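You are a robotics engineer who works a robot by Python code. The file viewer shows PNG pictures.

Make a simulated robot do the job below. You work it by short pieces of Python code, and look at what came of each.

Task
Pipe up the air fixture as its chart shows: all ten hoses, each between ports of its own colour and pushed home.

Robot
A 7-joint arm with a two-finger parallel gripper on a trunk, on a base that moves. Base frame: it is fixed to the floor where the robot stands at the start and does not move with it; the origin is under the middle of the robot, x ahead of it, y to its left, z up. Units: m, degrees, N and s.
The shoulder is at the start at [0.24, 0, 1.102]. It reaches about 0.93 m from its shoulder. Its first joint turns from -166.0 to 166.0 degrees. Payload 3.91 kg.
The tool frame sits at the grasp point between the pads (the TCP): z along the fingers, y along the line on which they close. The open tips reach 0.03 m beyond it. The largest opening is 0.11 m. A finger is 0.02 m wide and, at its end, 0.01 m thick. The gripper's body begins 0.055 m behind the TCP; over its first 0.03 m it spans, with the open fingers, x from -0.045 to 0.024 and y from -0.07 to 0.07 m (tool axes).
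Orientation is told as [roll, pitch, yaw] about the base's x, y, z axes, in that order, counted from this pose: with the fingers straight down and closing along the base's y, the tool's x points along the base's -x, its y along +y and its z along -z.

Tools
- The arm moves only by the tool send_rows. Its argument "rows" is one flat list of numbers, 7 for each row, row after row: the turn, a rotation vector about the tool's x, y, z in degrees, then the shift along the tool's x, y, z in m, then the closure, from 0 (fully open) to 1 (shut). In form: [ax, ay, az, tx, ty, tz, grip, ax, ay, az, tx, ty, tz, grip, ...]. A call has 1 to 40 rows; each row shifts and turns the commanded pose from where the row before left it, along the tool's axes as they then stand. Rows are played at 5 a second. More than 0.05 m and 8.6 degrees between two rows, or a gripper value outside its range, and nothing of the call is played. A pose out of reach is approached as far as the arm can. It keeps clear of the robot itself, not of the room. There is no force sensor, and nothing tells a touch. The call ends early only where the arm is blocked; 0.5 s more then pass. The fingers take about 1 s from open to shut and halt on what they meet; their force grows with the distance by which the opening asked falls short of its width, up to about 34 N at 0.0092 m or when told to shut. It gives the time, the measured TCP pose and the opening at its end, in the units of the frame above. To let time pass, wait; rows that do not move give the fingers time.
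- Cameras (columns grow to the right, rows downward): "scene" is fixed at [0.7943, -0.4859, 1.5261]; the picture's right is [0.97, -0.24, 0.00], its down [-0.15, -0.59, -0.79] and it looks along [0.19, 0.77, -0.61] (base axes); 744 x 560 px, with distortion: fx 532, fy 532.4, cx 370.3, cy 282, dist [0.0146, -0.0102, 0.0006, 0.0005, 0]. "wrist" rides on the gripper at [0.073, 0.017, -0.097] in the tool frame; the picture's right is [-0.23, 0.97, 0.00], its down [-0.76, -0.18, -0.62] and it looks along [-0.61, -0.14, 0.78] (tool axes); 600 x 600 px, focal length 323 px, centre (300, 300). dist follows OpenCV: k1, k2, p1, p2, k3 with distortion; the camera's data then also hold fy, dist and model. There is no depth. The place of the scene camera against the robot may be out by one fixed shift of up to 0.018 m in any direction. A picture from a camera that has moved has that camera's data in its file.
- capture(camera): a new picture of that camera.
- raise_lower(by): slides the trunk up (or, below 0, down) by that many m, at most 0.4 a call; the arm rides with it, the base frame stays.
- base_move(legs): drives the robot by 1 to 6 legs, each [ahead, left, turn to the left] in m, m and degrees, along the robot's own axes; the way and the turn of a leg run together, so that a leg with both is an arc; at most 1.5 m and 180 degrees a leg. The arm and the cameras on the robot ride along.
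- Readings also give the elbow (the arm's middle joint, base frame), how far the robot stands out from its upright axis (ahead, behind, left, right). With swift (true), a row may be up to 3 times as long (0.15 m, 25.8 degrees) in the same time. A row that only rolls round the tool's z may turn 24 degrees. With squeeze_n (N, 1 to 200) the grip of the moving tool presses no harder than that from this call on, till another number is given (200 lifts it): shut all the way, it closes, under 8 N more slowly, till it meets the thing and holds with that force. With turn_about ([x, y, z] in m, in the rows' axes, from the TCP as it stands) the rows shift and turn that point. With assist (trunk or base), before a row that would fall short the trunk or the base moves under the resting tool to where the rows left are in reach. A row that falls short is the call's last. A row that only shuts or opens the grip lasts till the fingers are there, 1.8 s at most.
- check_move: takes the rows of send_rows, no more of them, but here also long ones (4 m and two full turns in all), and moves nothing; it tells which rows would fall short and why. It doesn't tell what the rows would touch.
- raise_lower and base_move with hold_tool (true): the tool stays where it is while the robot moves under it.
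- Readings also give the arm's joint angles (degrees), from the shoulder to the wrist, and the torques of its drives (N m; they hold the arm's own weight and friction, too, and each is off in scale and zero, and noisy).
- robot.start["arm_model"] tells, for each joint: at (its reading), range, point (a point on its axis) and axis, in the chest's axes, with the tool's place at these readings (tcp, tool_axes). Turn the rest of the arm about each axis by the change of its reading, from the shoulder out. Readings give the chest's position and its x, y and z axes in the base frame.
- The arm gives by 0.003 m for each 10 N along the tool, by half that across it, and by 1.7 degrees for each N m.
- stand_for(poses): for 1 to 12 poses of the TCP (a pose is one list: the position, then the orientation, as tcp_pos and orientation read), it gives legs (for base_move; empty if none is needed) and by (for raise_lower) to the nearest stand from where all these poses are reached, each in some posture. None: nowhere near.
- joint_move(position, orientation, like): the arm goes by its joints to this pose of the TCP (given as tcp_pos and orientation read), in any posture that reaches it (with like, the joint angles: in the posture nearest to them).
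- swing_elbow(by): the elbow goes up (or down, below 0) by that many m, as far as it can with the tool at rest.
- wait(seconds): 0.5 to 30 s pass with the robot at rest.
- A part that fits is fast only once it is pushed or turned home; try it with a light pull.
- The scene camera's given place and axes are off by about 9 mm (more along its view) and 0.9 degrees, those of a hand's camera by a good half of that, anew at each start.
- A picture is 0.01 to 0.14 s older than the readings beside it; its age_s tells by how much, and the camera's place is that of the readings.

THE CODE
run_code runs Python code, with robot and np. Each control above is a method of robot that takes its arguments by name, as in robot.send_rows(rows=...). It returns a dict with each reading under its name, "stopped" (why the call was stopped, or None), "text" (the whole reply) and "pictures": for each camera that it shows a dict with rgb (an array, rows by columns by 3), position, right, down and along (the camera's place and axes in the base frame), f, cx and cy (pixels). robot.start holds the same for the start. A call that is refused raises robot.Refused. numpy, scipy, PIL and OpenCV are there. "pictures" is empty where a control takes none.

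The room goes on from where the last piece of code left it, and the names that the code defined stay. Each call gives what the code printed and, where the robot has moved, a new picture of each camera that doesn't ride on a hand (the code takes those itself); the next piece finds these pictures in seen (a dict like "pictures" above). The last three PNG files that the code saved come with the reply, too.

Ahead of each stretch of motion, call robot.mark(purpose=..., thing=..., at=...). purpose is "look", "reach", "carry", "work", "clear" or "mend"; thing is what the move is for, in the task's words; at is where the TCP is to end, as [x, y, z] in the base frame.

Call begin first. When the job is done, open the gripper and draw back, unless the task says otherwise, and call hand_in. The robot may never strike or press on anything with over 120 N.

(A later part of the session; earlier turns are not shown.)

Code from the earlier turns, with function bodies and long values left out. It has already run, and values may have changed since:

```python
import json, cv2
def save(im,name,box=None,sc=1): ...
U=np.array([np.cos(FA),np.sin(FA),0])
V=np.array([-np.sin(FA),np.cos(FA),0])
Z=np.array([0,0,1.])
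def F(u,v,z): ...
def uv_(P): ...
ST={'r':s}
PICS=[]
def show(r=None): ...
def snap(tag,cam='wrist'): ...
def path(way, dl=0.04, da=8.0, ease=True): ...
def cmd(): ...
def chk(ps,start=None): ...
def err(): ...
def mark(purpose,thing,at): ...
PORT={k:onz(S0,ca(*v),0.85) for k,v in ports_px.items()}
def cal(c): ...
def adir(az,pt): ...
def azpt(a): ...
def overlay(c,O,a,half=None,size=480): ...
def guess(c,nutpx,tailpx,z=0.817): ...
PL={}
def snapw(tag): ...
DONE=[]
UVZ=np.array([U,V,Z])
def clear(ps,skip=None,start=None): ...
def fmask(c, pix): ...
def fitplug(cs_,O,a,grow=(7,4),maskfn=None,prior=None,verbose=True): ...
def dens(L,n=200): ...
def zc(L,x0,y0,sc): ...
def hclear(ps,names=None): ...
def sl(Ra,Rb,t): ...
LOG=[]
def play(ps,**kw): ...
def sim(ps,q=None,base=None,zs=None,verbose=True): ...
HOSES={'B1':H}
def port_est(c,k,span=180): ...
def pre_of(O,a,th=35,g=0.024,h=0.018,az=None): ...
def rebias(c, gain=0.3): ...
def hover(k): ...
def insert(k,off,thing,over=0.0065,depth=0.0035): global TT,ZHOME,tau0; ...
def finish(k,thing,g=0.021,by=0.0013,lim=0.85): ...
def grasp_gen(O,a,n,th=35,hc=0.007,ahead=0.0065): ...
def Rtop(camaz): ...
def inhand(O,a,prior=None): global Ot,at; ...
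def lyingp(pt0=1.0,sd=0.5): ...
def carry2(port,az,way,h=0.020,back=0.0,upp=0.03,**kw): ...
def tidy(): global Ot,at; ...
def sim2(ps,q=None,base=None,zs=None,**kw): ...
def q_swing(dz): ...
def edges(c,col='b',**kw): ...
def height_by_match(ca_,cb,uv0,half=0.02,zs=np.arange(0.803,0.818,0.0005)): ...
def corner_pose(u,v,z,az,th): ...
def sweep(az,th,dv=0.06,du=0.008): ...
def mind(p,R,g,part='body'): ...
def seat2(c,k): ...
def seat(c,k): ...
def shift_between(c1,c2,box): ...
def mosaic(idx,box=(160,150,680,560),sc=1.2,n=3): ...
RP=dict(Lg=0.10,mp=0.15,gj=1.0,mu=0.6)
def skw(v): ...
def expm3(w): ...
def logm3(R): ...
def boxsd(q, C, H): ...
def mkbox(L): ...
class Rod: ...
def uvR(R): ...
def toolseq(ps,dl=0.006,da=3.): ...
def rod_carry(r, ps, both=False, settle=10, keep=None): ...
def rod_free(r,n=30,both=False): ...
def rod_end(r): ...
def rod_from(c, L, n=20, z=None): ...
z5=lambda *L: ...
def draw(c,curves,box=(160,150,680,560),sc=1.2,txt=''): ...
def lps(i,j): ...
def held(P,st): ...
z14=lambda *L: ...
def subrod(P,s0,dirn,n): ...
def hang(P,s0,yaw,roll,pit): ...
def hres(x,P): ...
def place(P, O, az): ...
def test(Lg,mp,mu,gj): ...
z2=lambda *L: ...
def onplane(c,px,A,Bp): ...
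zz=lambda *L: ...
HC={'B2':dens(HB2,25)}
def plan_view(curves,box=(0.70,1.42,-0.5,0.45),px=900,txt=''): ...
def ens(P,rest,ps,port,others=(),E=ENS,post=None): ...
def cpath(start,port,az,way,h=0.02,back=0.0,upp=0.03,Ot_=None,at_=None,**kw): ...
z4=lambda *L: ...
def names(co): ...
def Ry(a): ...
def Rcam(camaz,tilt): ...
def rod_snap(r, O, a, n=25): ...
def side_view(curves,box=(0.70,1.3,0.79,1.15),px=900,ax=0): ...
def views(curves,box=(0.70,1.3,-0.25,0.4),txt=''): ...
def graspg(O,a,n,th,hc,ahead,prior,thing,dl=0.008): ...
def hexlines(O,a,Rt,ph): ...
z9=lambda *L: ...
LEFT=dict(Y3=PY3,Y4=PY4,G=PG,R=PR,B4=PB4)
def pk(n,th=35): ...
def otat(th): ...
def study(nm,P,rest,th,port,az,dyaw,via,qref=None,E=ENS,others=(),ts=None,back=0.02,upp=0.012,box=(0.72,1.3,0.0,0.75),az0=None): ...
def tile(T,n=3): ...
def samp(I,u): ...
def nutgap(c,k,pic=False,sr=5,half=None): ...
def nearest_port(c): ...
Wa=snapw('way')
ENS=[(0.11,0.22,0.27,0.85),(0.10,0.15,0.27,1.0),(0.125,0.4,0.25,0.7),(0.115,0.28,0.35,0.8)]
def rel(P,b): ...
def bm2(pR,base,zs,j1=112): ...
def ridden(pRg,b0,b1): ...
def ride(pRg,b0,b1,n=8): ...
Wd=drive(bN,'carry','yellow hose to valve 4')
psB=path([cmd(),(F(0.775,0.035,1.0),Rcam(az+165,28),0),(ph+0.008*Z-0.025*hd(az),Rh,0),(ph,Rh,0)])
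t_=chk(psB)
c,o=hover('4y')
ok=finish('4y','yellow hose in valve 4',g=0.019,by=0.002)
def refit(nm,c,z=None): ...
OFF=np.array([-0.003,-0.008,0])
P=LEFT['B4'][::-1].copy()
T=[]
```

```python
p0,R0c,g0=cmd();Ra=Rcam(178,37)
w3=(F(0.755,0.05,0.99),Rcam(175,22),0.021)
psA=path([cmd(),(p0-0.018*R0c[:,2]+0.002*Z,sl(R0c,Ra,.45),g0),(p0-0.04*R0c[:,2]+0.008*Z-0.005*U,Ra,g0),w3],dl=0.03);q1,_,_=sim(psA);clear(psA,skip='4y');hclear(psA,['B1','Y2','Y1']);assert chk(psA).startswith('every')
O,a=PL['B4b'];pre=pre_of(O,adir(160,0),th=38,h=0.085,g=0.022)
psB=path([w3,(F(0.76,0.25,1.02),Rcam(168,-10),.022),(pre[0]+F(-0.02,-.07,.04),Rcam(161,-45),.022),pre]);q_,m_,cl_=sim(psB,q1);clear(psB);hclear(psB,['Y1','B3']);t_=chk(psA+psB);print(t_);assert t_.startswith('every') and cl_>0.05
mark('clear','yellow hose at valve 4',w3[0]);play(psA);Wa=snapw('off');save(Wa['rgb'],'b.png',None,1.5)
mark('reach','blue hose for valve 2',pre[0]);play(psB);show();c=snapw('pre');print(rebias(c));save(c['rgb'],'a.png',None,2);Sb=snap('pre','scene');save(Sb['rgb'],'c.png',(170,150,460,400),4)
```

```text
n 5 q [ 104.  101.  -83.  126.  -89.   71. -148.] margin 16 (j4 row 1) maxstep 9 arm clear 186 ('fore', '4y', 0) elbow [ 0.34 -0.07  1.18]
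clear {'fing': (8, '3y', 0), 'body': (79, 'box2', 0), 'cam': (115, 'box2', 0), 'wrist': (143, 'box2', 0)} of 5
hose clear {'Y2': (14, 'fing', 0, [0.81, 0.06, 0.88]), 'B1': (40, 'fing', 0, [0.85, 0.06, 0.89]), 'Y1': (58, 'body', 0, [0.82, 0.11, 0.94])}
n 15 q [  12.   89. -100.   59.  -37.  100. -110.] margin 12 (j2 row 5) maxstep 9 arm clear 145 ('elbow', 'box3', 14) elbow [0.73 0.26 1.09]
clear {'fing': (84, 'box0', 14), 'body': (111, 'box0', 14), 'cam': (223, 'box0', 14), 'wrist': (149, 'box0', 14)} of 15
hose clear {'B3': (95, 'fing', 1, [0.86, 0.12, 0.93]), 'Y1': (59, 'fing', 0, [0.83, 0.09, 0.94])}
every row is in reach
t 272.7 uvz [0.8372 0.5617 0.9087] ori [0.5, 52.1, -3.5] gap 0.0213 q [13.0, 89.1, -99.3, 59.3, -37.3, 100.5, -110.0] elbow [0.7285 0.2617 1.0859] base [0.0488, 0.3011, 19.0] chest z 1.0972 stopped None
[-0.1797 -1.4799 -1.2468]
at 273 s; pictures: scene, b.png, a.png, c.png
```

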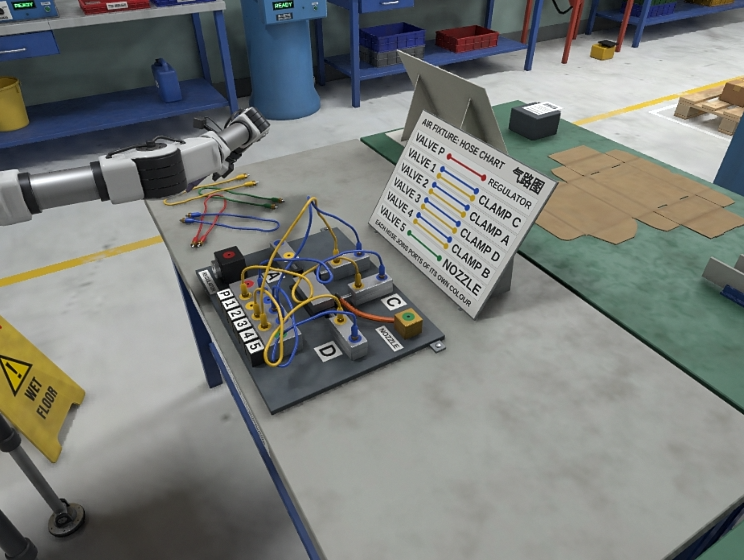

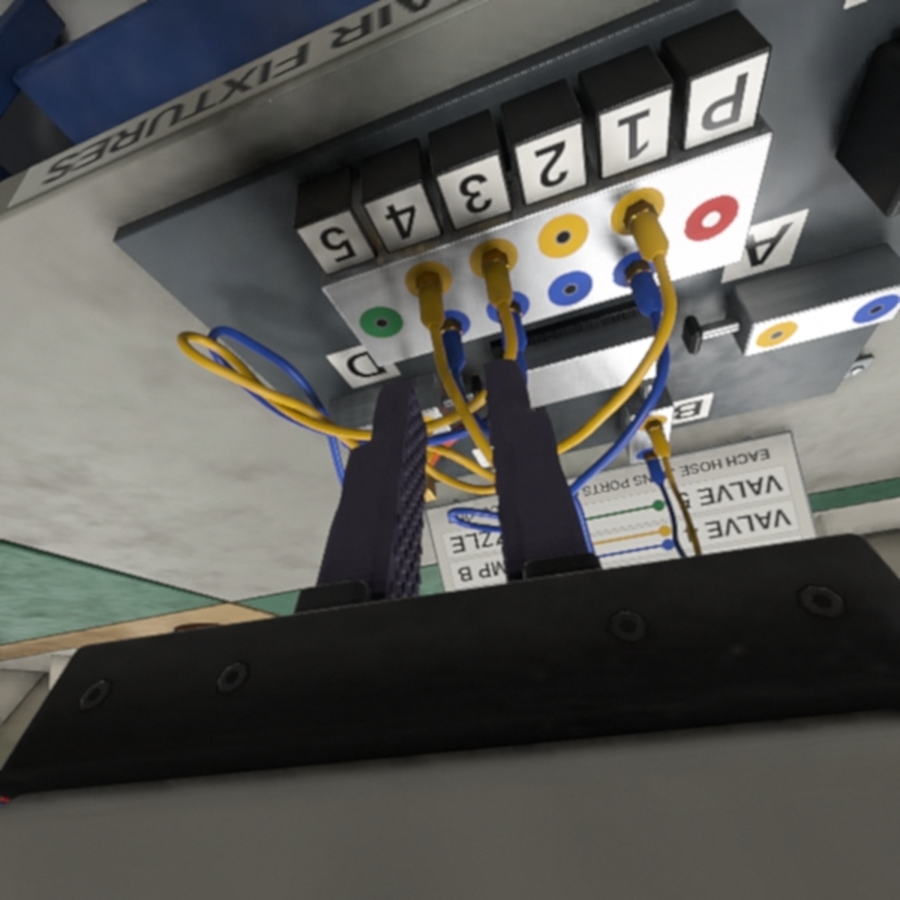

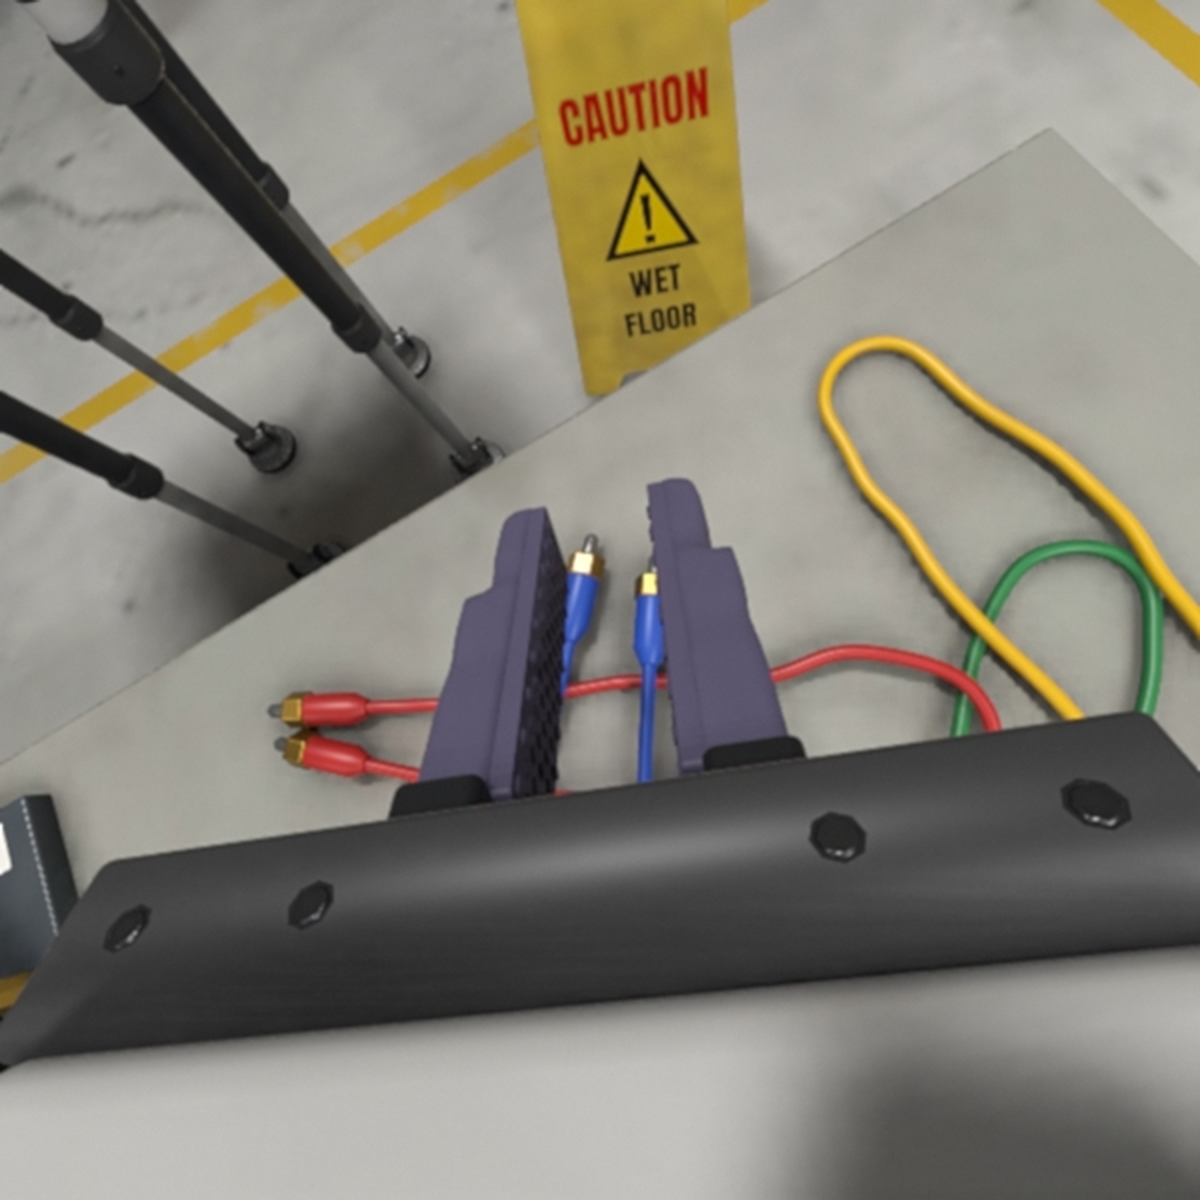

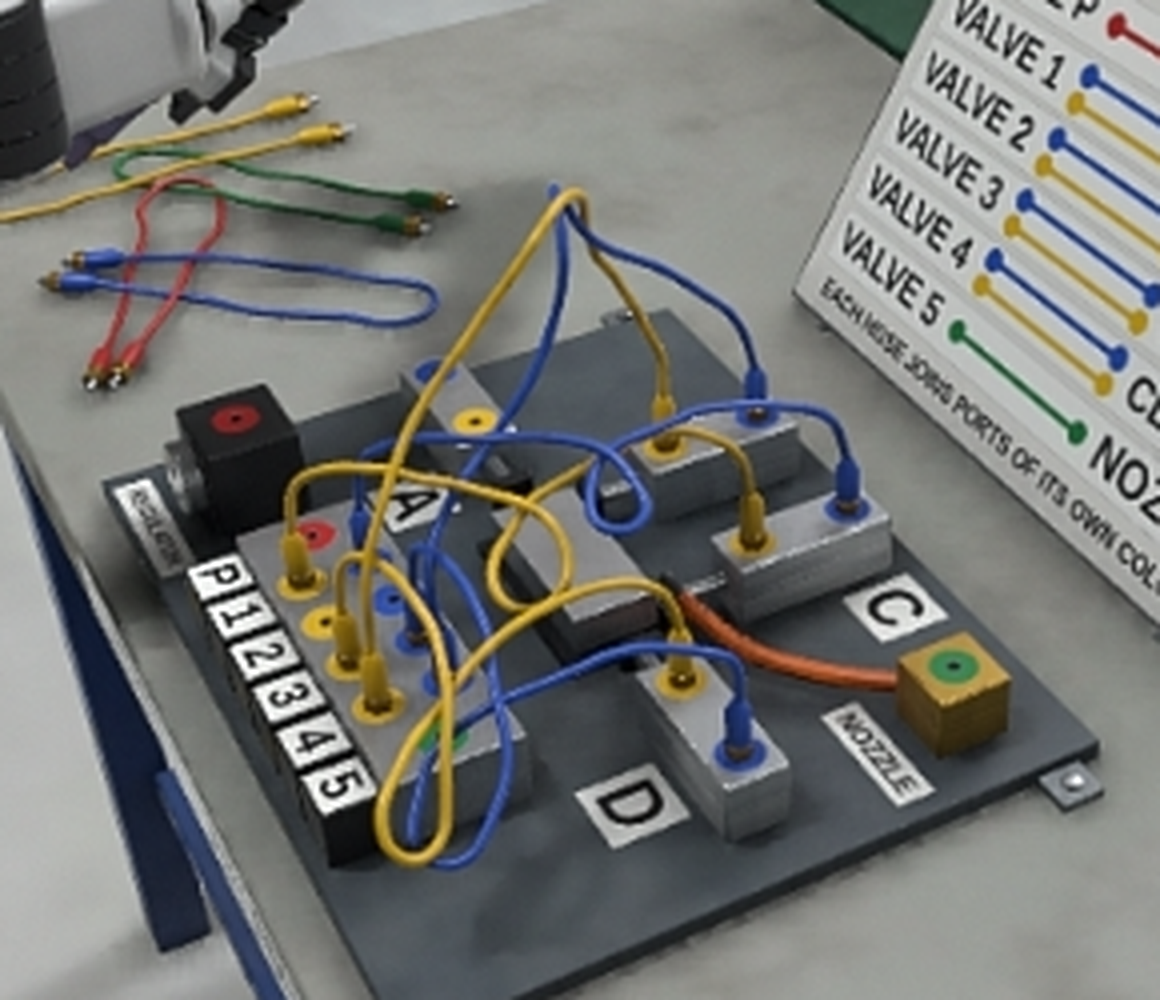

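```python
cw=cal(c);Wtop=c
Oa,aa=guess(cw,(293.5,281),(285,322),z=0.808);Oa,aa=fitplug([cw],Oa,aa,prior=lyingp(-3,4),maskfn=fmask)
O,a=guess(cw,(324.5,292),(325,333),z=0.808);O,a=fitplug([cw],O,a,prior=lyingp(-3,4),maskfn=fmask);PL['B4a']=(Oa,aa);PL['B4b']=(O,a)
for nm,n_,t_ in(('Ra',(145,354),(184,354)),('Rb',(148,373),(183,382))):
    PL[nm]=fitplug([cw],*guess(cw,n_,t_,z=0.807),prior=lyingp(0,3),maskfn=fmask)
y=np.cross(Z,a);print('twin offset',((Oa-O)@y*1000).round(1),((Oa-0.03*aa-O)@y*1000).round(1),'along',((Oa-O)@a*1000).round(1))
pg,Rg,n=grasp_gen(O,a,Z,38,0.0056,0.006);pre=(pg+0.02*Z,Rg,0.02);ps=path([cmd(),pre],dl=0.025);sim(ps);clear(ps);assert chk(ps).startswith('every')
mark('reach','blue hose for valve 2',pre[0]);play(ps);c=snapw('pre');print(rebias(c));O,a=fitplug([cal(c)],O,a,prior=lyingp(-3,4),maskfn=fmask)
O2,a2=fitplug([cal(c),cw],O,a,prior=lyingp(-3,8),maskfn=fmask)
save(np.hstack([cv2.resize(c['rgb'],(720,720),interpolation=cv2.INTER_CUBIC),overlay(cal(c),O,a,half=60,size=720)]),'a.png')
```

```text
O [0.7868 0.5616 0.8061] az,pitch [139.7   3.8] sd [0.2 0.2 0.1] [0.6 1.8] shift []
O [0.8072 0.578  0.8061] az,pitch [148.5  -5.7] sd [0.3 0.2 0.1] [0.6 2.7] shift []
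O [0.7812 0.4348 0.8062] az,pitch [-117.1   -2.7] sd [0.1 0.2 0.1] [0.2 1.1] shift []
O [0.7935 0.4311 0.8061] az,pitch [-130.9   -4. ] sd [0.1 0.2 0.1] [0.3 1. ] shift []
twin offset 24.5 29.1 along 8.8
n 4 q [  19.   87. -103.   70.  -42.   84. -103.] margin 17 (j6 row 0) maxstep 5 arm clear 111 ('elbow', 'box3', 3) elbow [0.73 0.22 1.07]
clear {'fing': (21, 'box0', 3), 'body': (57, 'box0', 3), 'cam': (165, 'box0', 3), 'wrist': (99, 'box0', 3)} of 4
[-0.6034 -1.6411  0.7114]
O [0.8076 0.5779 0.8062] az,pitch [146.9  -8.7] sd [0.2 0.1 0.1] [0.3 1.3] shift []
O [0.8082 0.5781 0.8062] az,pitch [147.3  -8.1] sd [0.4 0.4 0.1] [0.2 1.2] shift [1.3 0.7 0.  0.7]
at 274 s; pictures: scene, a.png
```

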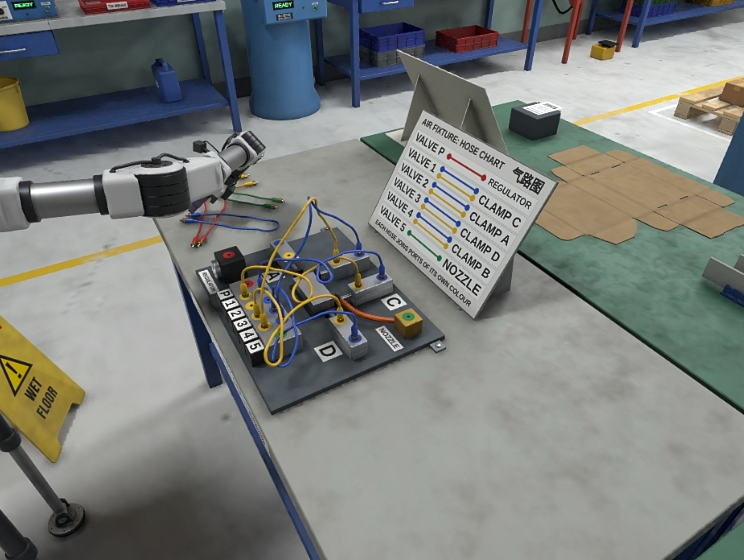

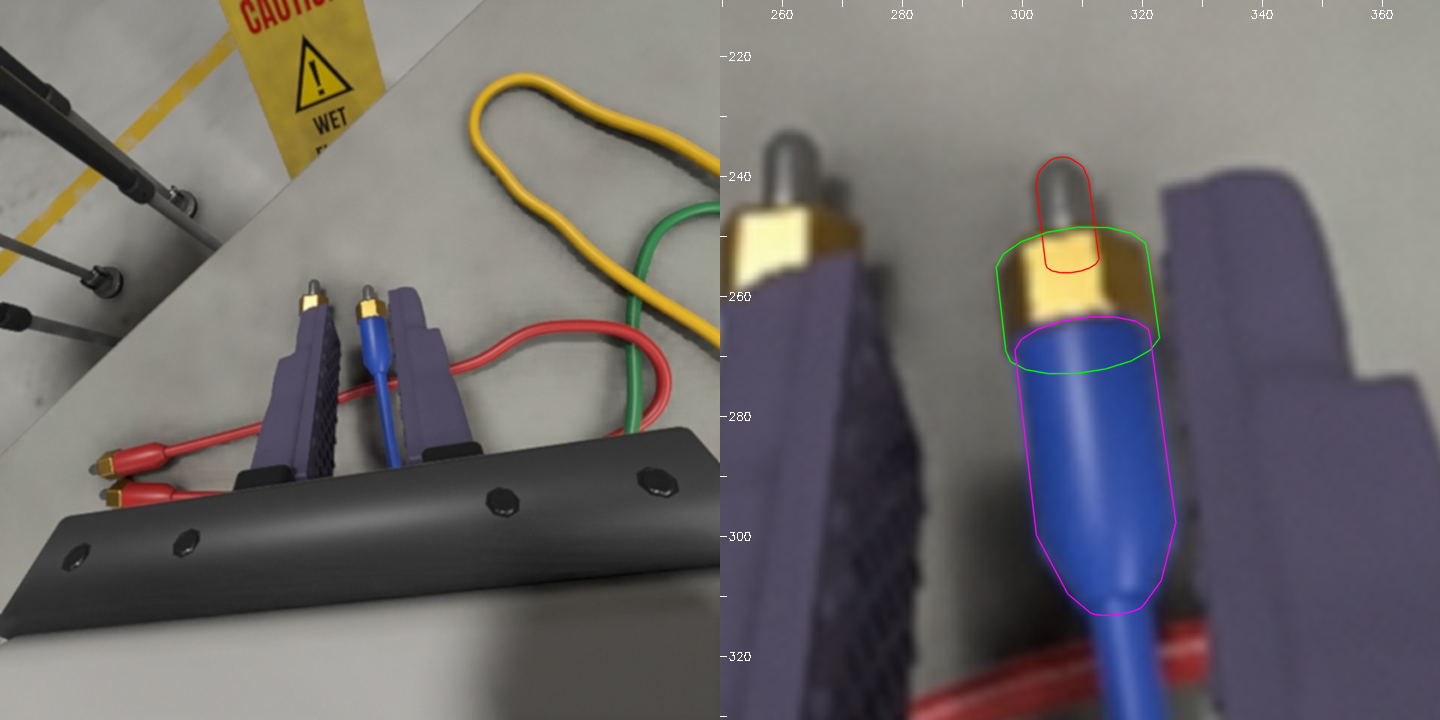

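```python
a=adir(147.2,-6);y=cmd()[1][:,1];Oq=O.copy()
pg,Rg,_=grasp_gen(O+0.001*y,a,Z,38,0.0058,0.006);g=cmd()[2];clear([(pg,Rg,g)]);mark('reach','blue hose for valve 2',pg)
play(path([cmd(),(pg,Rg,g)],dl=0.007)+[(pg,Rg,0.0)]);show();print(err());c=inhand(O,a,lyingp(-5,2.5));tidy()
cb_=cal(Sb)
HC['B2']=dens(np.array([uv_(onplane(cb_,p,PORT['4b']+0.005*V,PORT['Bb'])) for p in z4((440,640),(428,580),(440,510),(490,440),(540,360),(560,260),(553,188),(590,235),(660,262),(725,305),(753,365))]),25)
HC['Y3']=dens(np.array([uv_(onplane(cb_,p,PORT['4y']+0.005*V,PORT['By'])) for p in z4((374,660),(370,560),(400,450),(460,340),(530,235),(572,192),(590,240),(620,290),(655,345),(665,400))]),25);print(HC['Y3'].round(2)[::3])
HOSES.clear();HOSES.update({k:v@UVZ for k,v in HC.items()})
PB4b=place(LEFT['B4'][::-1].copy(),uv_(O),152);print(PB4b[-1],uv_(Oa))
u0,v0,_=uv_(cmd()[0]);T=[]
for az,via in[(0,[(0.87,0.50,0.95),(0.83,0.3,1.02),(0.775,0.11,1.0)]),(0,[(0.86,0.50,0.92),(0.78,0.3,0.95),(0.76,0.115,0.95)]),(0,[(0.93,0.52,0.92),(0.90,0.33,0.98),(0.775,0.12,1.0)])]:
    dy=az+180-147;way=[((u0,v0,0.868),Rcam(147,-44))]+[(v,Rcam(147+t*dy,tl)) for v,t,tl in zip(via,(.25,.6,.92),(-25,5,30))]
    ps=carry2('2b',az,way,back=0.06,upp=0.006);sim(ps);clear(ps);hclear(ps,['Y1','Y2','Y3','B3']);print(chk(ps))
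    r=Rod(PB4b);r.done=list(DONE);r.others=[HC[k] for k in('Y1','B3','Y3','B2')];K=[];rod_carry(r,[cmd()]+ps+[(ps[-1][0]-0.02*Z,ps[-1][1],0)],keep=K);rod_free(r,15);print(rod_end(r))
    T.append(views([(h,(0,0,0)) for h in HC.values()]+[(LEFT['R'],(255,0,0))]+[(k,(150,150,255)) for k in K[::10]]+[(r.nodes(),(0,0,255))],box=(0.68,1.15,0.0,0.66)))
save(np.hstack(T),'a.png')
```

```text
clear {'fing': (1, 'box0', 0), 'body': (38, 'box0', 0), 'cam': (145, 'box0', 0), 'wrist': (80, 'box0', 0)} of 1
t 275.8 uvz [0.8362 0.5615 0.83  ] ori [0.3, 46.2, -16.5] gap 0.0126 q [19.1, 84.8, -102.8, 68.5, -43.7, 83.3, -102.9] elbow [0.7223 0.2191 1.0561] base [0.0489, 0.3011, 19.0] chest z 1.0972 stopped None
(array([0.4237, 0.5241, 0.3091]), array([-0.3   ,  0.2   ,  0.0005]))
O [0.8079 0.5797 0.8062] az,pitch [145.4  -7.4] sd [0.1 0.1 0.1] [0.2 1. ] shift []
in hand [ 6.6  0.  41. ] [0.5949 0.0281 0.8033] theta 36.5
[[0.82 0.04 0.87]
 [0.82 0.04 0.93]
 [0.85 0.06 0.97]
 [0.89 0.08 1.  ]
 [0.93 0.1  1.02]
 [0.97 0.12 1.03]
 [0.99 0.13 0.97]
 [1.01 0.15 0.93]
 [1.02 0.15 0.88]]
[0.7862 0.5604 0.8057] [0.7868 0.5616 0.8061]
n 20 q [  94.   98.  -98.  127. -114.   50. -134.] margin 5 (j2 row 10) maxstep 10 arm clear 111 ('elbow', 'box3', 0) elbow [ 0.39 -0.07  1.14]
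clear {'fing': (10, '1y', 18), 'body': (58, 'box0', 0), 'cam': (92, 'box2', 19), 'wrist': (101, 'box0', 0)} of 20
hose clear {'Y2': (12, 'fing', 18, [0.81, 0.06, 0.9]), 'B3': (13, 'fing', 19, [0.85, 0.13, 0.91]), 'Y1': (1, 'fing', 19, [0.82, 0.12, 0.92]), 'Y3': (26, 'body', 19, [0.84, 0.05, 0.95])}
every row is in reach
(array([0.845, 0.346, 0.807]), 119, -18)
n 18 q [  93.  104. -101.  127. -114.   45. -130.] margin 5 (j2 row 10) maxstep 14 arm clear 112 ('elbow', 'box3', 0) elbow [ 0.4  -0.06  1.18]
clear {'fing': (10, '1y', 16), 'body': (58, 'box0', 0), 'cam': (92, 'box2', 17), 'wrist': (101, 'box0', 0)} of 18
hose clear {'Y2': (12, 'fing', 16, [0.81, 0.06, 0.9]), 'B3': (13, 'fing', 17, [0.85, 0.13, 0.91]), 'Y1': (1, 'fing', 17, [0.82, 0.12, 0.92]), 'Y3': (26, 'body', 17, [0.84, 0.05, 0.95])}
every row is in reach
(array([0.828, 0.359, 0.805]), 122, -13)
n 21 q [  93.  104. -101.  127. -114.   45. -130.] margin 3 (j2 row 13) maxstep 11 arm clear 111 ('elbow', 'box3', 0) elbow [ 0.4  -0.06  1.18]
clear {'fing': (10, '1y', 19), 'body': (58, 'box0', 0), 'cam': (92, 'box2', 20), 'wrist': (101, 'box0', 0)} of 21
hose clear {'Y2': (12, 'fing', 19, [0.81, 0.06, 0.9]), 'B3': (13, 'fing', 20, [0.85, 0.13, 0.91]), 'Y1': (1, 'fing', 20, [0.82, 0.12, 0.92]), 'Y3': (26, 'body', 20, [0.84, 0.05, 0.95])}
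every row is in reach
(array([0.874, 0.347, 0.806]), 109, -21)
at 276 s; pictures: scene, b.png, a.png
```

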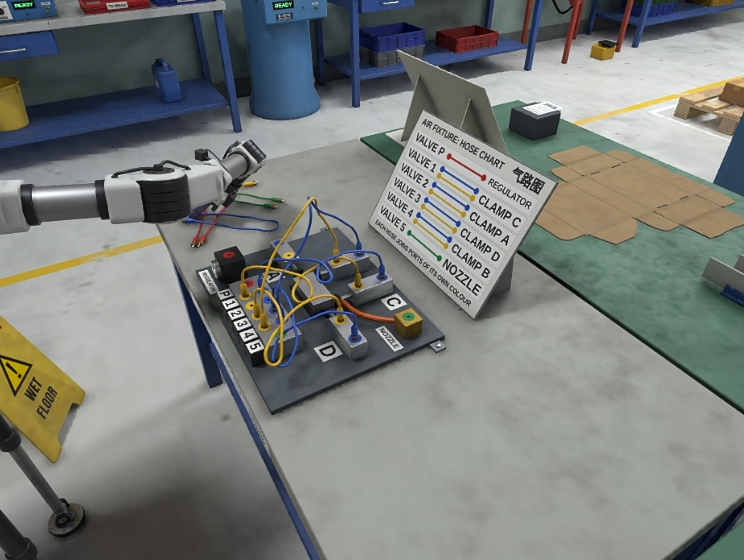

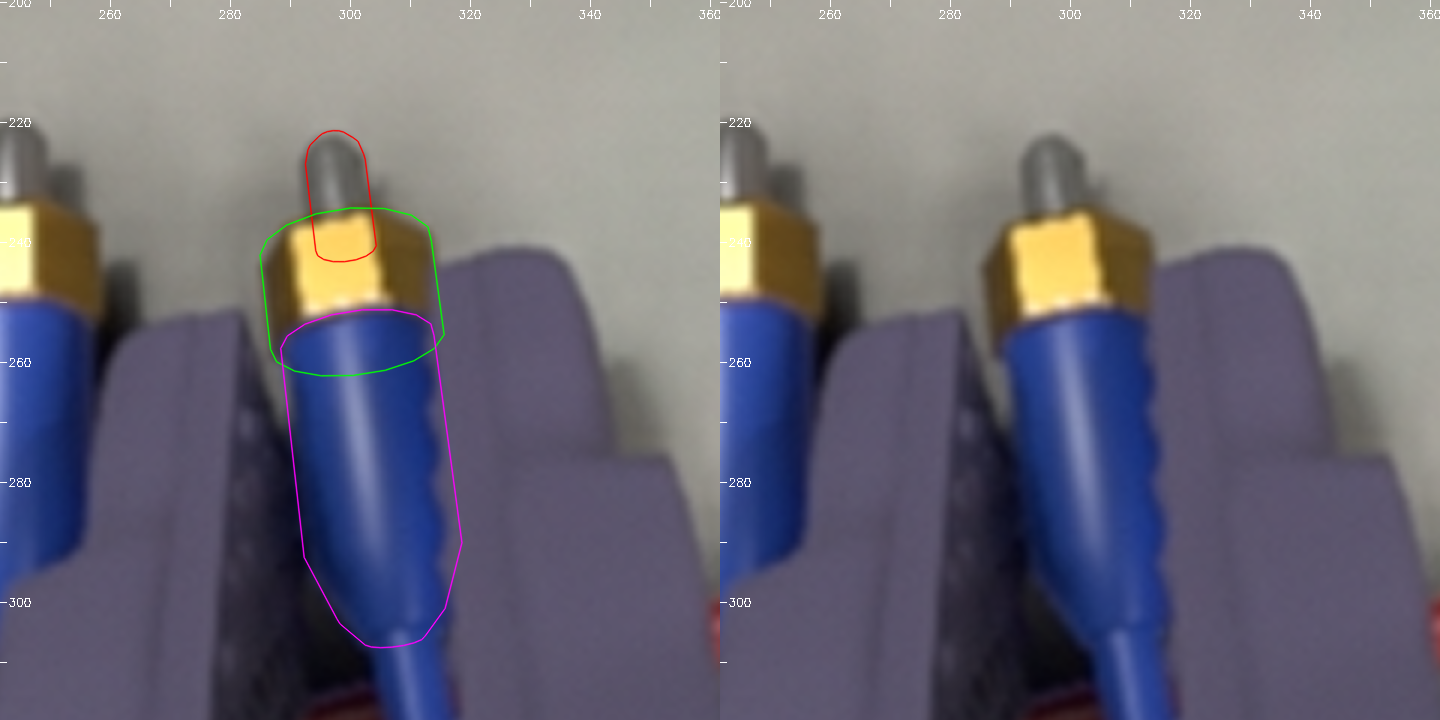

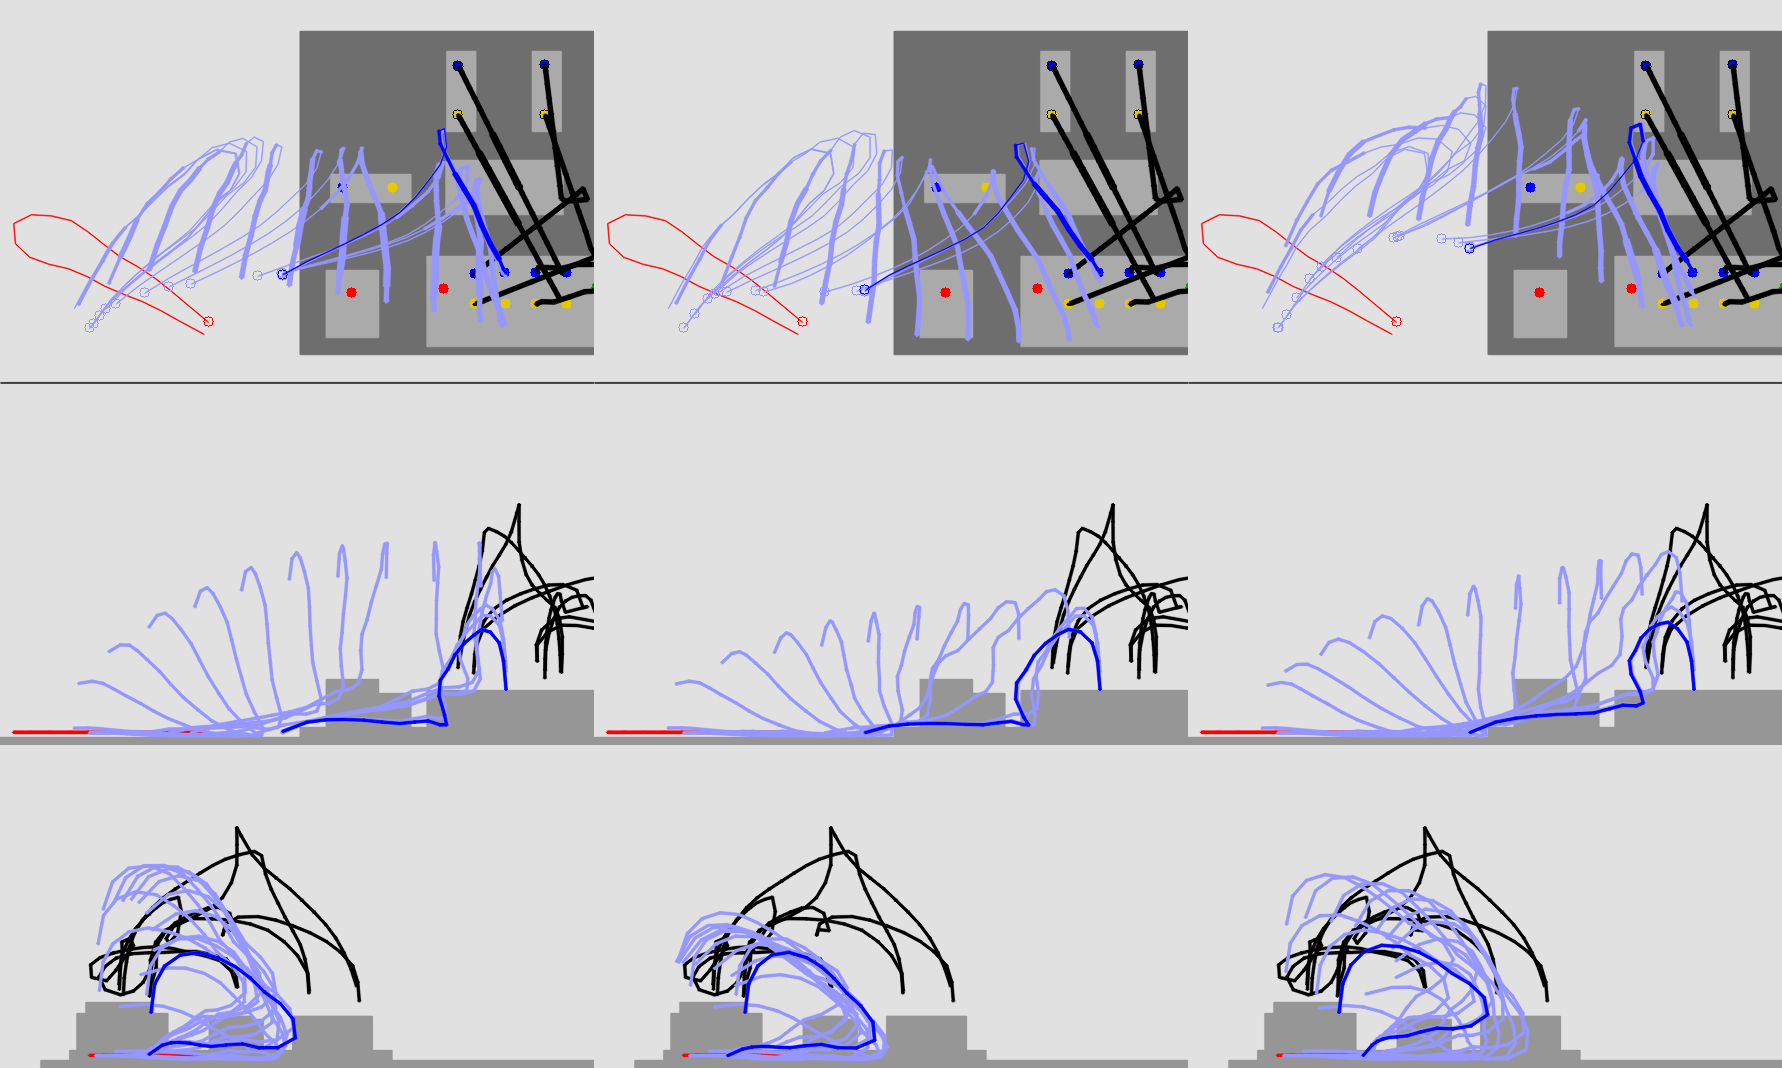

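```python
az=0;dy=33;way=[((u0,v0,0.868),Rcam(147,-44)),((0.945,0.51,0.915),Rcam(155,-25)),((0.915,0.33,0.975),Rcam(167,5)),((0.775,0.12,1.0),Rcam(177,30))]
ps=carry2('2b',az,way,back=0.06,upp=0.006);sim(ps);clear(ps);assert chk(ps).startswith('every')
k=int(np.argmin([abs(uv_(p[0])[1]-0.30) for p in ps]))+1;print(k,uv_(ps[k-1][0]))
r=Rod(PB4b);r.done=list(DONE);rod_carry(r,[cmd()]+ps[:k]);print(rod_end(r))
mark('carry','blue hose to valve 2',ps[-1][0]);play(ps[:k]);show();s_=snap('way','scene');c=snapw('way');save(c['rgb'],'b.png',None,1.5);save(draw(s_,[(r.nodes(),(255,255,255))],box=(150,130,400,330),sc=5),'a.png')
```

```text
n 21 q [  93.  105. -102.  127. -114.   44. -130.] margin 3 (j2 row 13) maxstep 11 arm clear 112 ('elbow', 'box3', 0) elbow [ 0.4  -0.06  1.18]
clear {'fing': (10, '1y', 19), 'body': (58, 'box0', 0), 'cam': (92, 'box2', 20), 'wrist': (101, 'box0', 0)} of 21
11 [0.9029 0.2992 0.98  ]
(array([0.886, 0.464, 0.805]), 129, -5)
t 278.5 uvz [0.9035 0.2981 0.9793] ori [0.1, -9.1, 4.8] gap 0.0126 q [52.6, 108.0, -92.5, 101.4, -80.9, 79.9, -117.0] elbow [0.6195 0.0492 1.207 ] base [0.0488, 0.3011, 19.0] chest z 1.0973 stopped None
at 279 s; pictures: scene, b.png, a.png
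```

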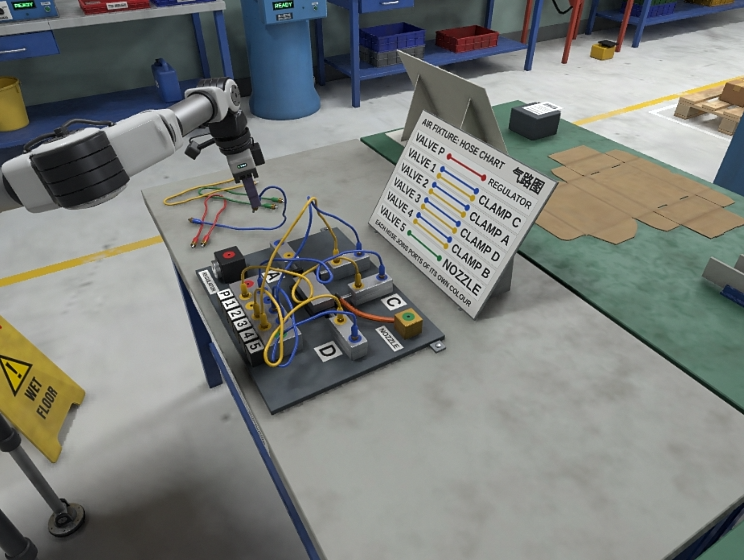

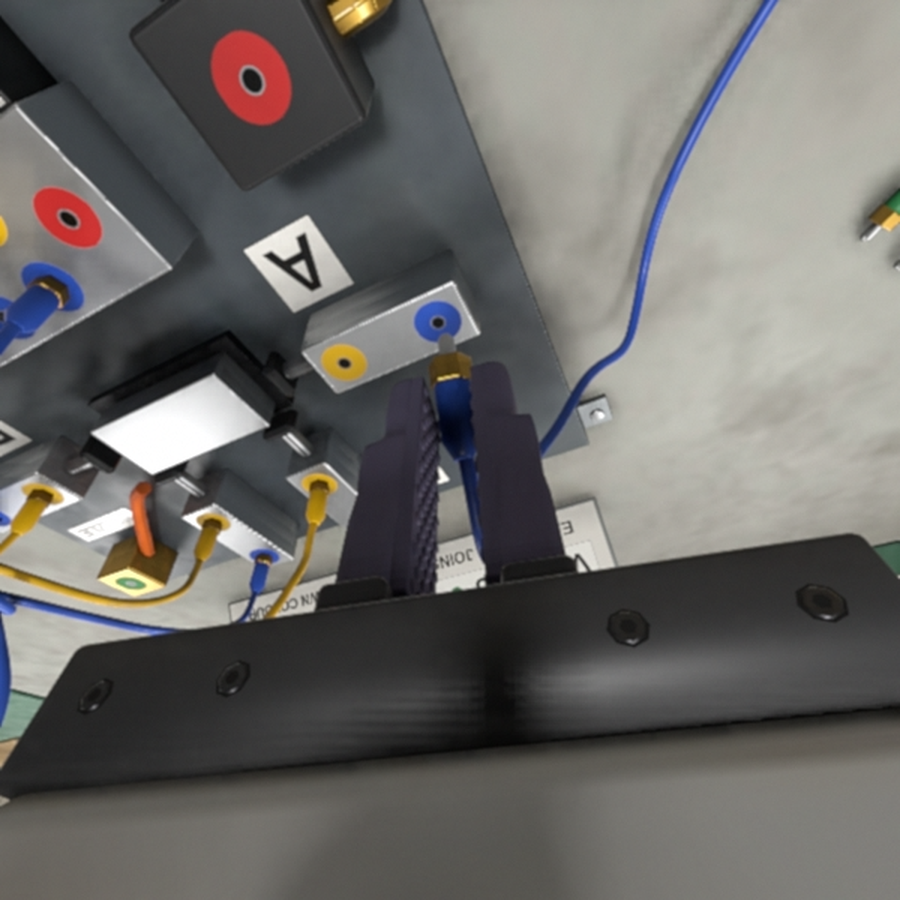

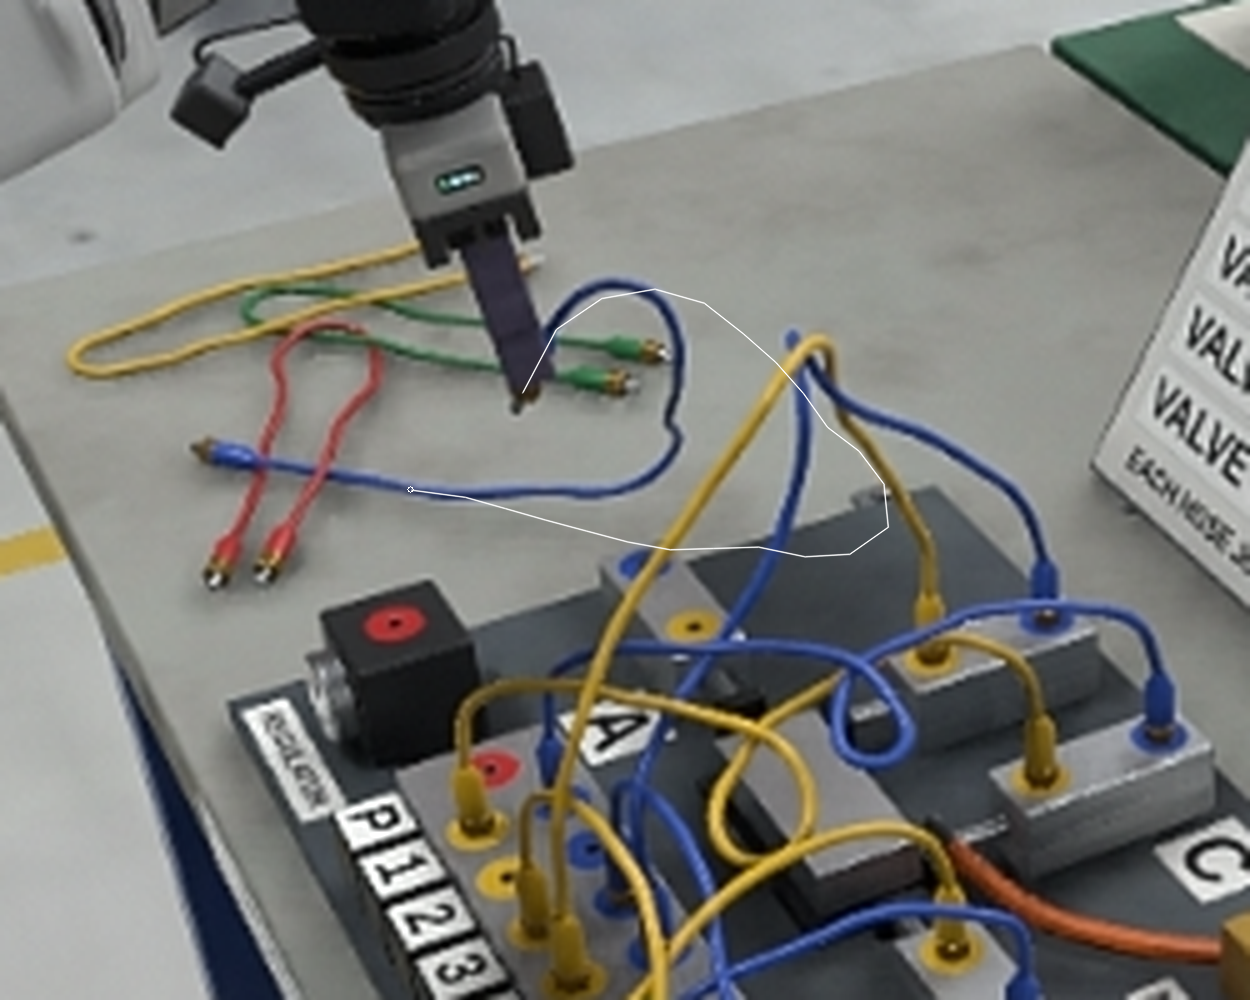

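```python
e=(F(1.10,0.255,0.965),Rcam(168,18),0);ps=path([cmd(),e]);sim(ps);clear(ps);hclear(ps,['B2','Y3']);assert chk(ps).startswith('every')
mark('carry','blue hose out from under the red hose',e[0]);play(ps);show();s_=snap('way','scene');c=snapw('way');save(c['rgb'],'b.png',None,1.5);save(s_['rgb'],'a.png',(150,130,400,330),5)
```

```text
n 7 q [  32.  100.  -98.   55.  -88.   75. -141.] margin 16 (j2 row 0) maxstep 9 arm clear 213 ('elbow', '1y', 6) elbow [0.7  0.14 1.16]
clear {'fing': (94, 'box4', 2), 'body': (136, 'By', 6), 'cam': (171, 'box3', 2), 'wrist': (205, 'By', 6)} of 7
hose clear {'B2': (84, 'body', 6, [1.03, 0.13, 0.96]), 'Y3': (83, 'body', 4, [0.98, 0.13, 0.99])}
t 281.1 uvz [1.1014 0.2559 0.9656] ori [0.1, -18.0, 4.6] gap 0.0126 q [31.3, 100.1, -98.2, 53.7, -87.9, 75.0, -142.2] elbow [0.6949 0.1501 1.156 ] base [0.0489, 0.3011, 19.0] chest z 1.0972 stopped None
at 281 s; pictures: scene, b.png, a.png
```

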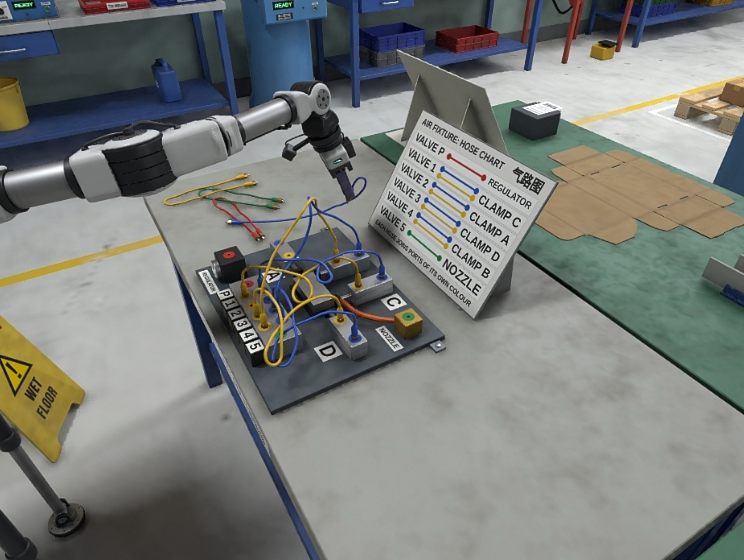

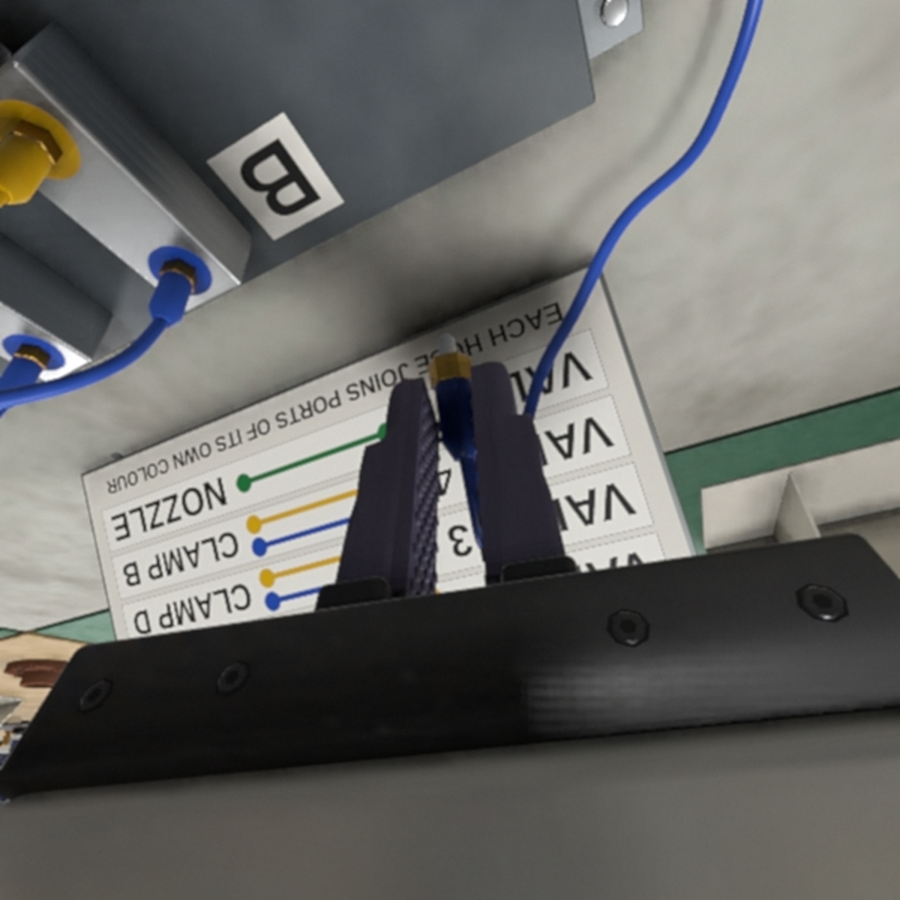

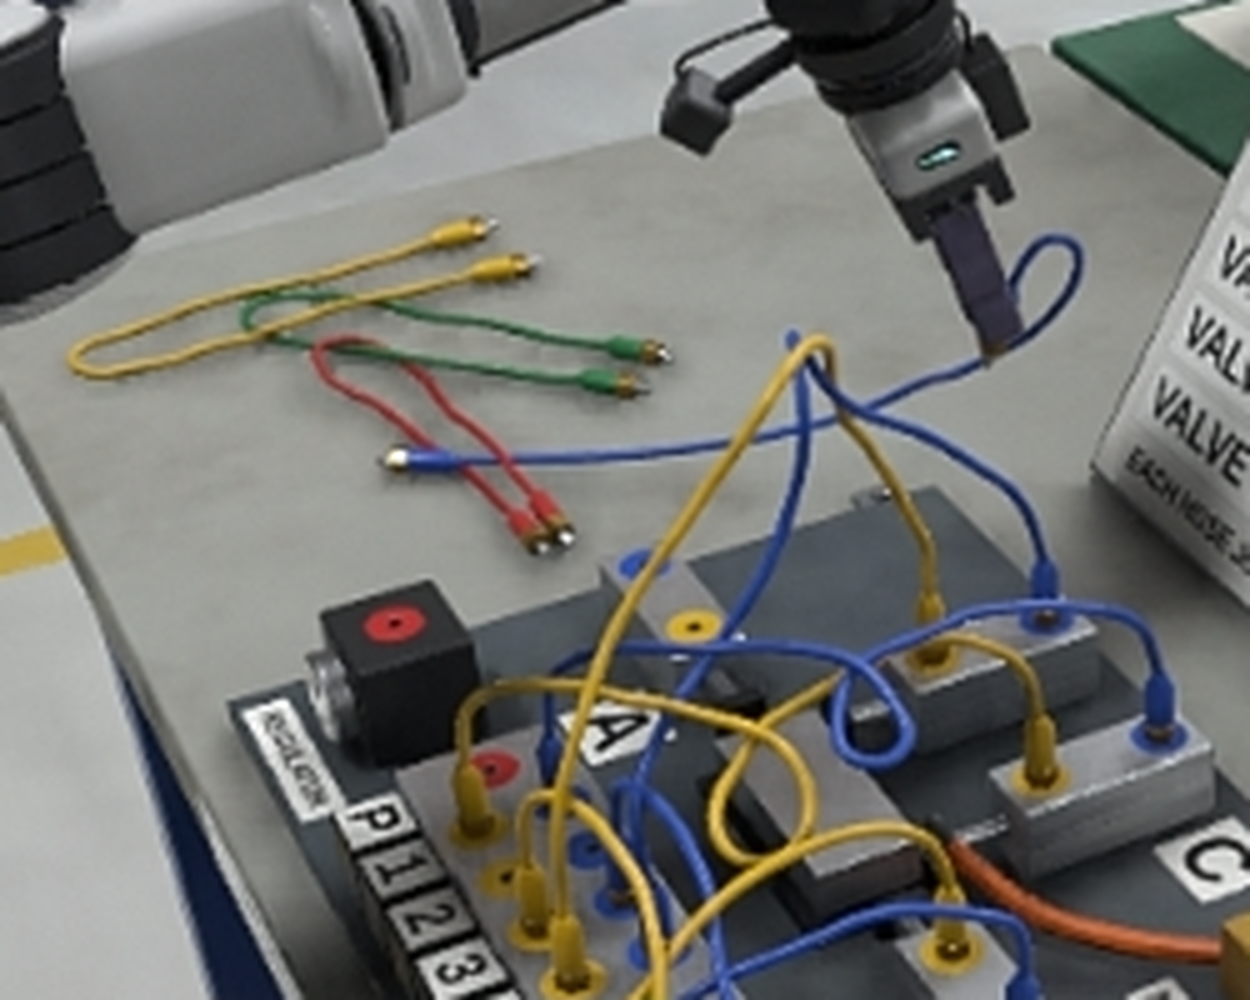

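```python
cs_=cal(s_);z5b=lambda *L:zc(L,150,130,5)
Ob,ab=guess(cs_,z5b((398,460))[0],z5b((460,461))[0],z=0.807);Ob=Ob+F(*OFF);print(uv_(Ob),azpt(ab))
PRn=rod_from(cs_,z5b((538,545),(508,510),(465,470),(420,440),(370,405),(330,380),(316,355),(335,340),(375,345),(415,375),(450,415),(490,445),(515,475),(533,495),(560,535)))+OFF;print(PRn[[0,1,-2,-1]].round(3))
iL=len(LOG)-2
RP.update(zip(('Lg','mp','mu','gj'),(0.11,0.22,0.9,0.85)));r=Rod(PB4b);r.done=list(DONE);rod_carry(r,lps(iL,iL+1));print(rod_end(r));RP['mu']=0.4
rB4=r.copy();P_=rB4.nodes();rB4h=rB4
T=[draw(s_,[(P_,(255,255,255)),(PRn,(0,0,0))],box=(150,130,400,330),sc=3)]
for way in([((1.05,0.33,1.07),Rcam(165,5)),((0.95,0.43,1.17),Rcam(160,-10)),((0.87,0.50,1.23),Rcam(155,-20)),((0.85,0.50,1.30),Rcam(155,-20))],):
    ps=path([cmd()]+[(F(*p),R,0) for p,R in way]);sim(ps);print(chk(ps));r=rB4.copy();K=[]
    for i in range(len(ps)): rod_carry(r,[([cmd()]+ps)[i],ps[i]],settle=1);K.append(r.nodes());print(i+1,uv_(ps[i][0]).round(2),rod_end(r))
    T.append(draw(s_,[(k,(255,255,255)) for k in K],box=(150,30,400,230),sc=3))
save(np.hstack(T),'a.png')
```

```text
[0.8815 0.4858 0.807 ] (np.float64(148.23819449396018), np.float64(0.0))
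length 0.516
[[0.921 0.379 0.806]
 [0.919 0.411 0.806]
 [0.935 0.414 0.806]
 [0.933 0.382 0.806]]
(array([0.908, 0.427, 0.805]), 141, -5)
SHORT 0.045 n 14 q [ 19. 124. -82.  60. -41. 115. -95.] margin 0 (j2 row 11) maxstep 8 arm clear 224 ('elbow', '1y', 0) elbow [0.66 0.24 1.3 ]
would fall short: row 13, 14 (row 13: joint 2, 6 at its end (1 is at the shoulder); short by 0.04 m and 0.0 degrees; no clear posture reaches the last pose from here; it does with the base 0.2 m ahead and 0.0 to the left; it does with the tool turned by [14.0, -2.0, -5.0] degrees about the base axes; with assist the robot looks for a place from which the rows are in reach)
1 [1.09 0.27 0.98] (array([0.938, 0.403, 0.805]), 151, -4)
2 [1.08 0.29 1.01] (array([0.962, 0.391, 0.805]), 155, -8)
3 [1.07 0.31 1.04] (array([0.978, 0.38 , 0.805]), 146, -17)
4 [1.05 0.33 1.07] (array([0.981, 0.378, 0.805]), 147, -24)
5 [1.03 0.35 1.09] (array([0.981, 0.378, 0.806]), 150, -31)
6 [1.01 0.37 1.12] (array([0.98 , 0.379, 0.807]), 153, -41)
7 [0.99 0.4  1.14] (array([0.979, 0.38 , 0.808]), 158, -52)
8 [0.96 0.42 1.16] (array([0.977, 0.381, 0.809]), 166, -63)
9 [0.94 0.44 1.18] (array([0.975, 0.382, 0.81 ]), -174, -75)
10 [0.91 0.47 1.19] (array([0.973, 0.383, 0.81 ]), -116, -80)
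11 [0.89 0.49 1.21] (array([0.971, 0.384, 0.81 ]), -66, -74)
12 [0.86 0.5  1.24] (array([0.965, 0.389, 0.81 ]), -42, -73)
13 [0.85 0.5  1.28] (array([0.918, 0.441, 0.827]), 15, -85)
14 [0.85 0.5  1.3 ] (array([0.908, 0.447, 0.845]), 25, -85)
at 281 s; pictures: scene, a.png
```

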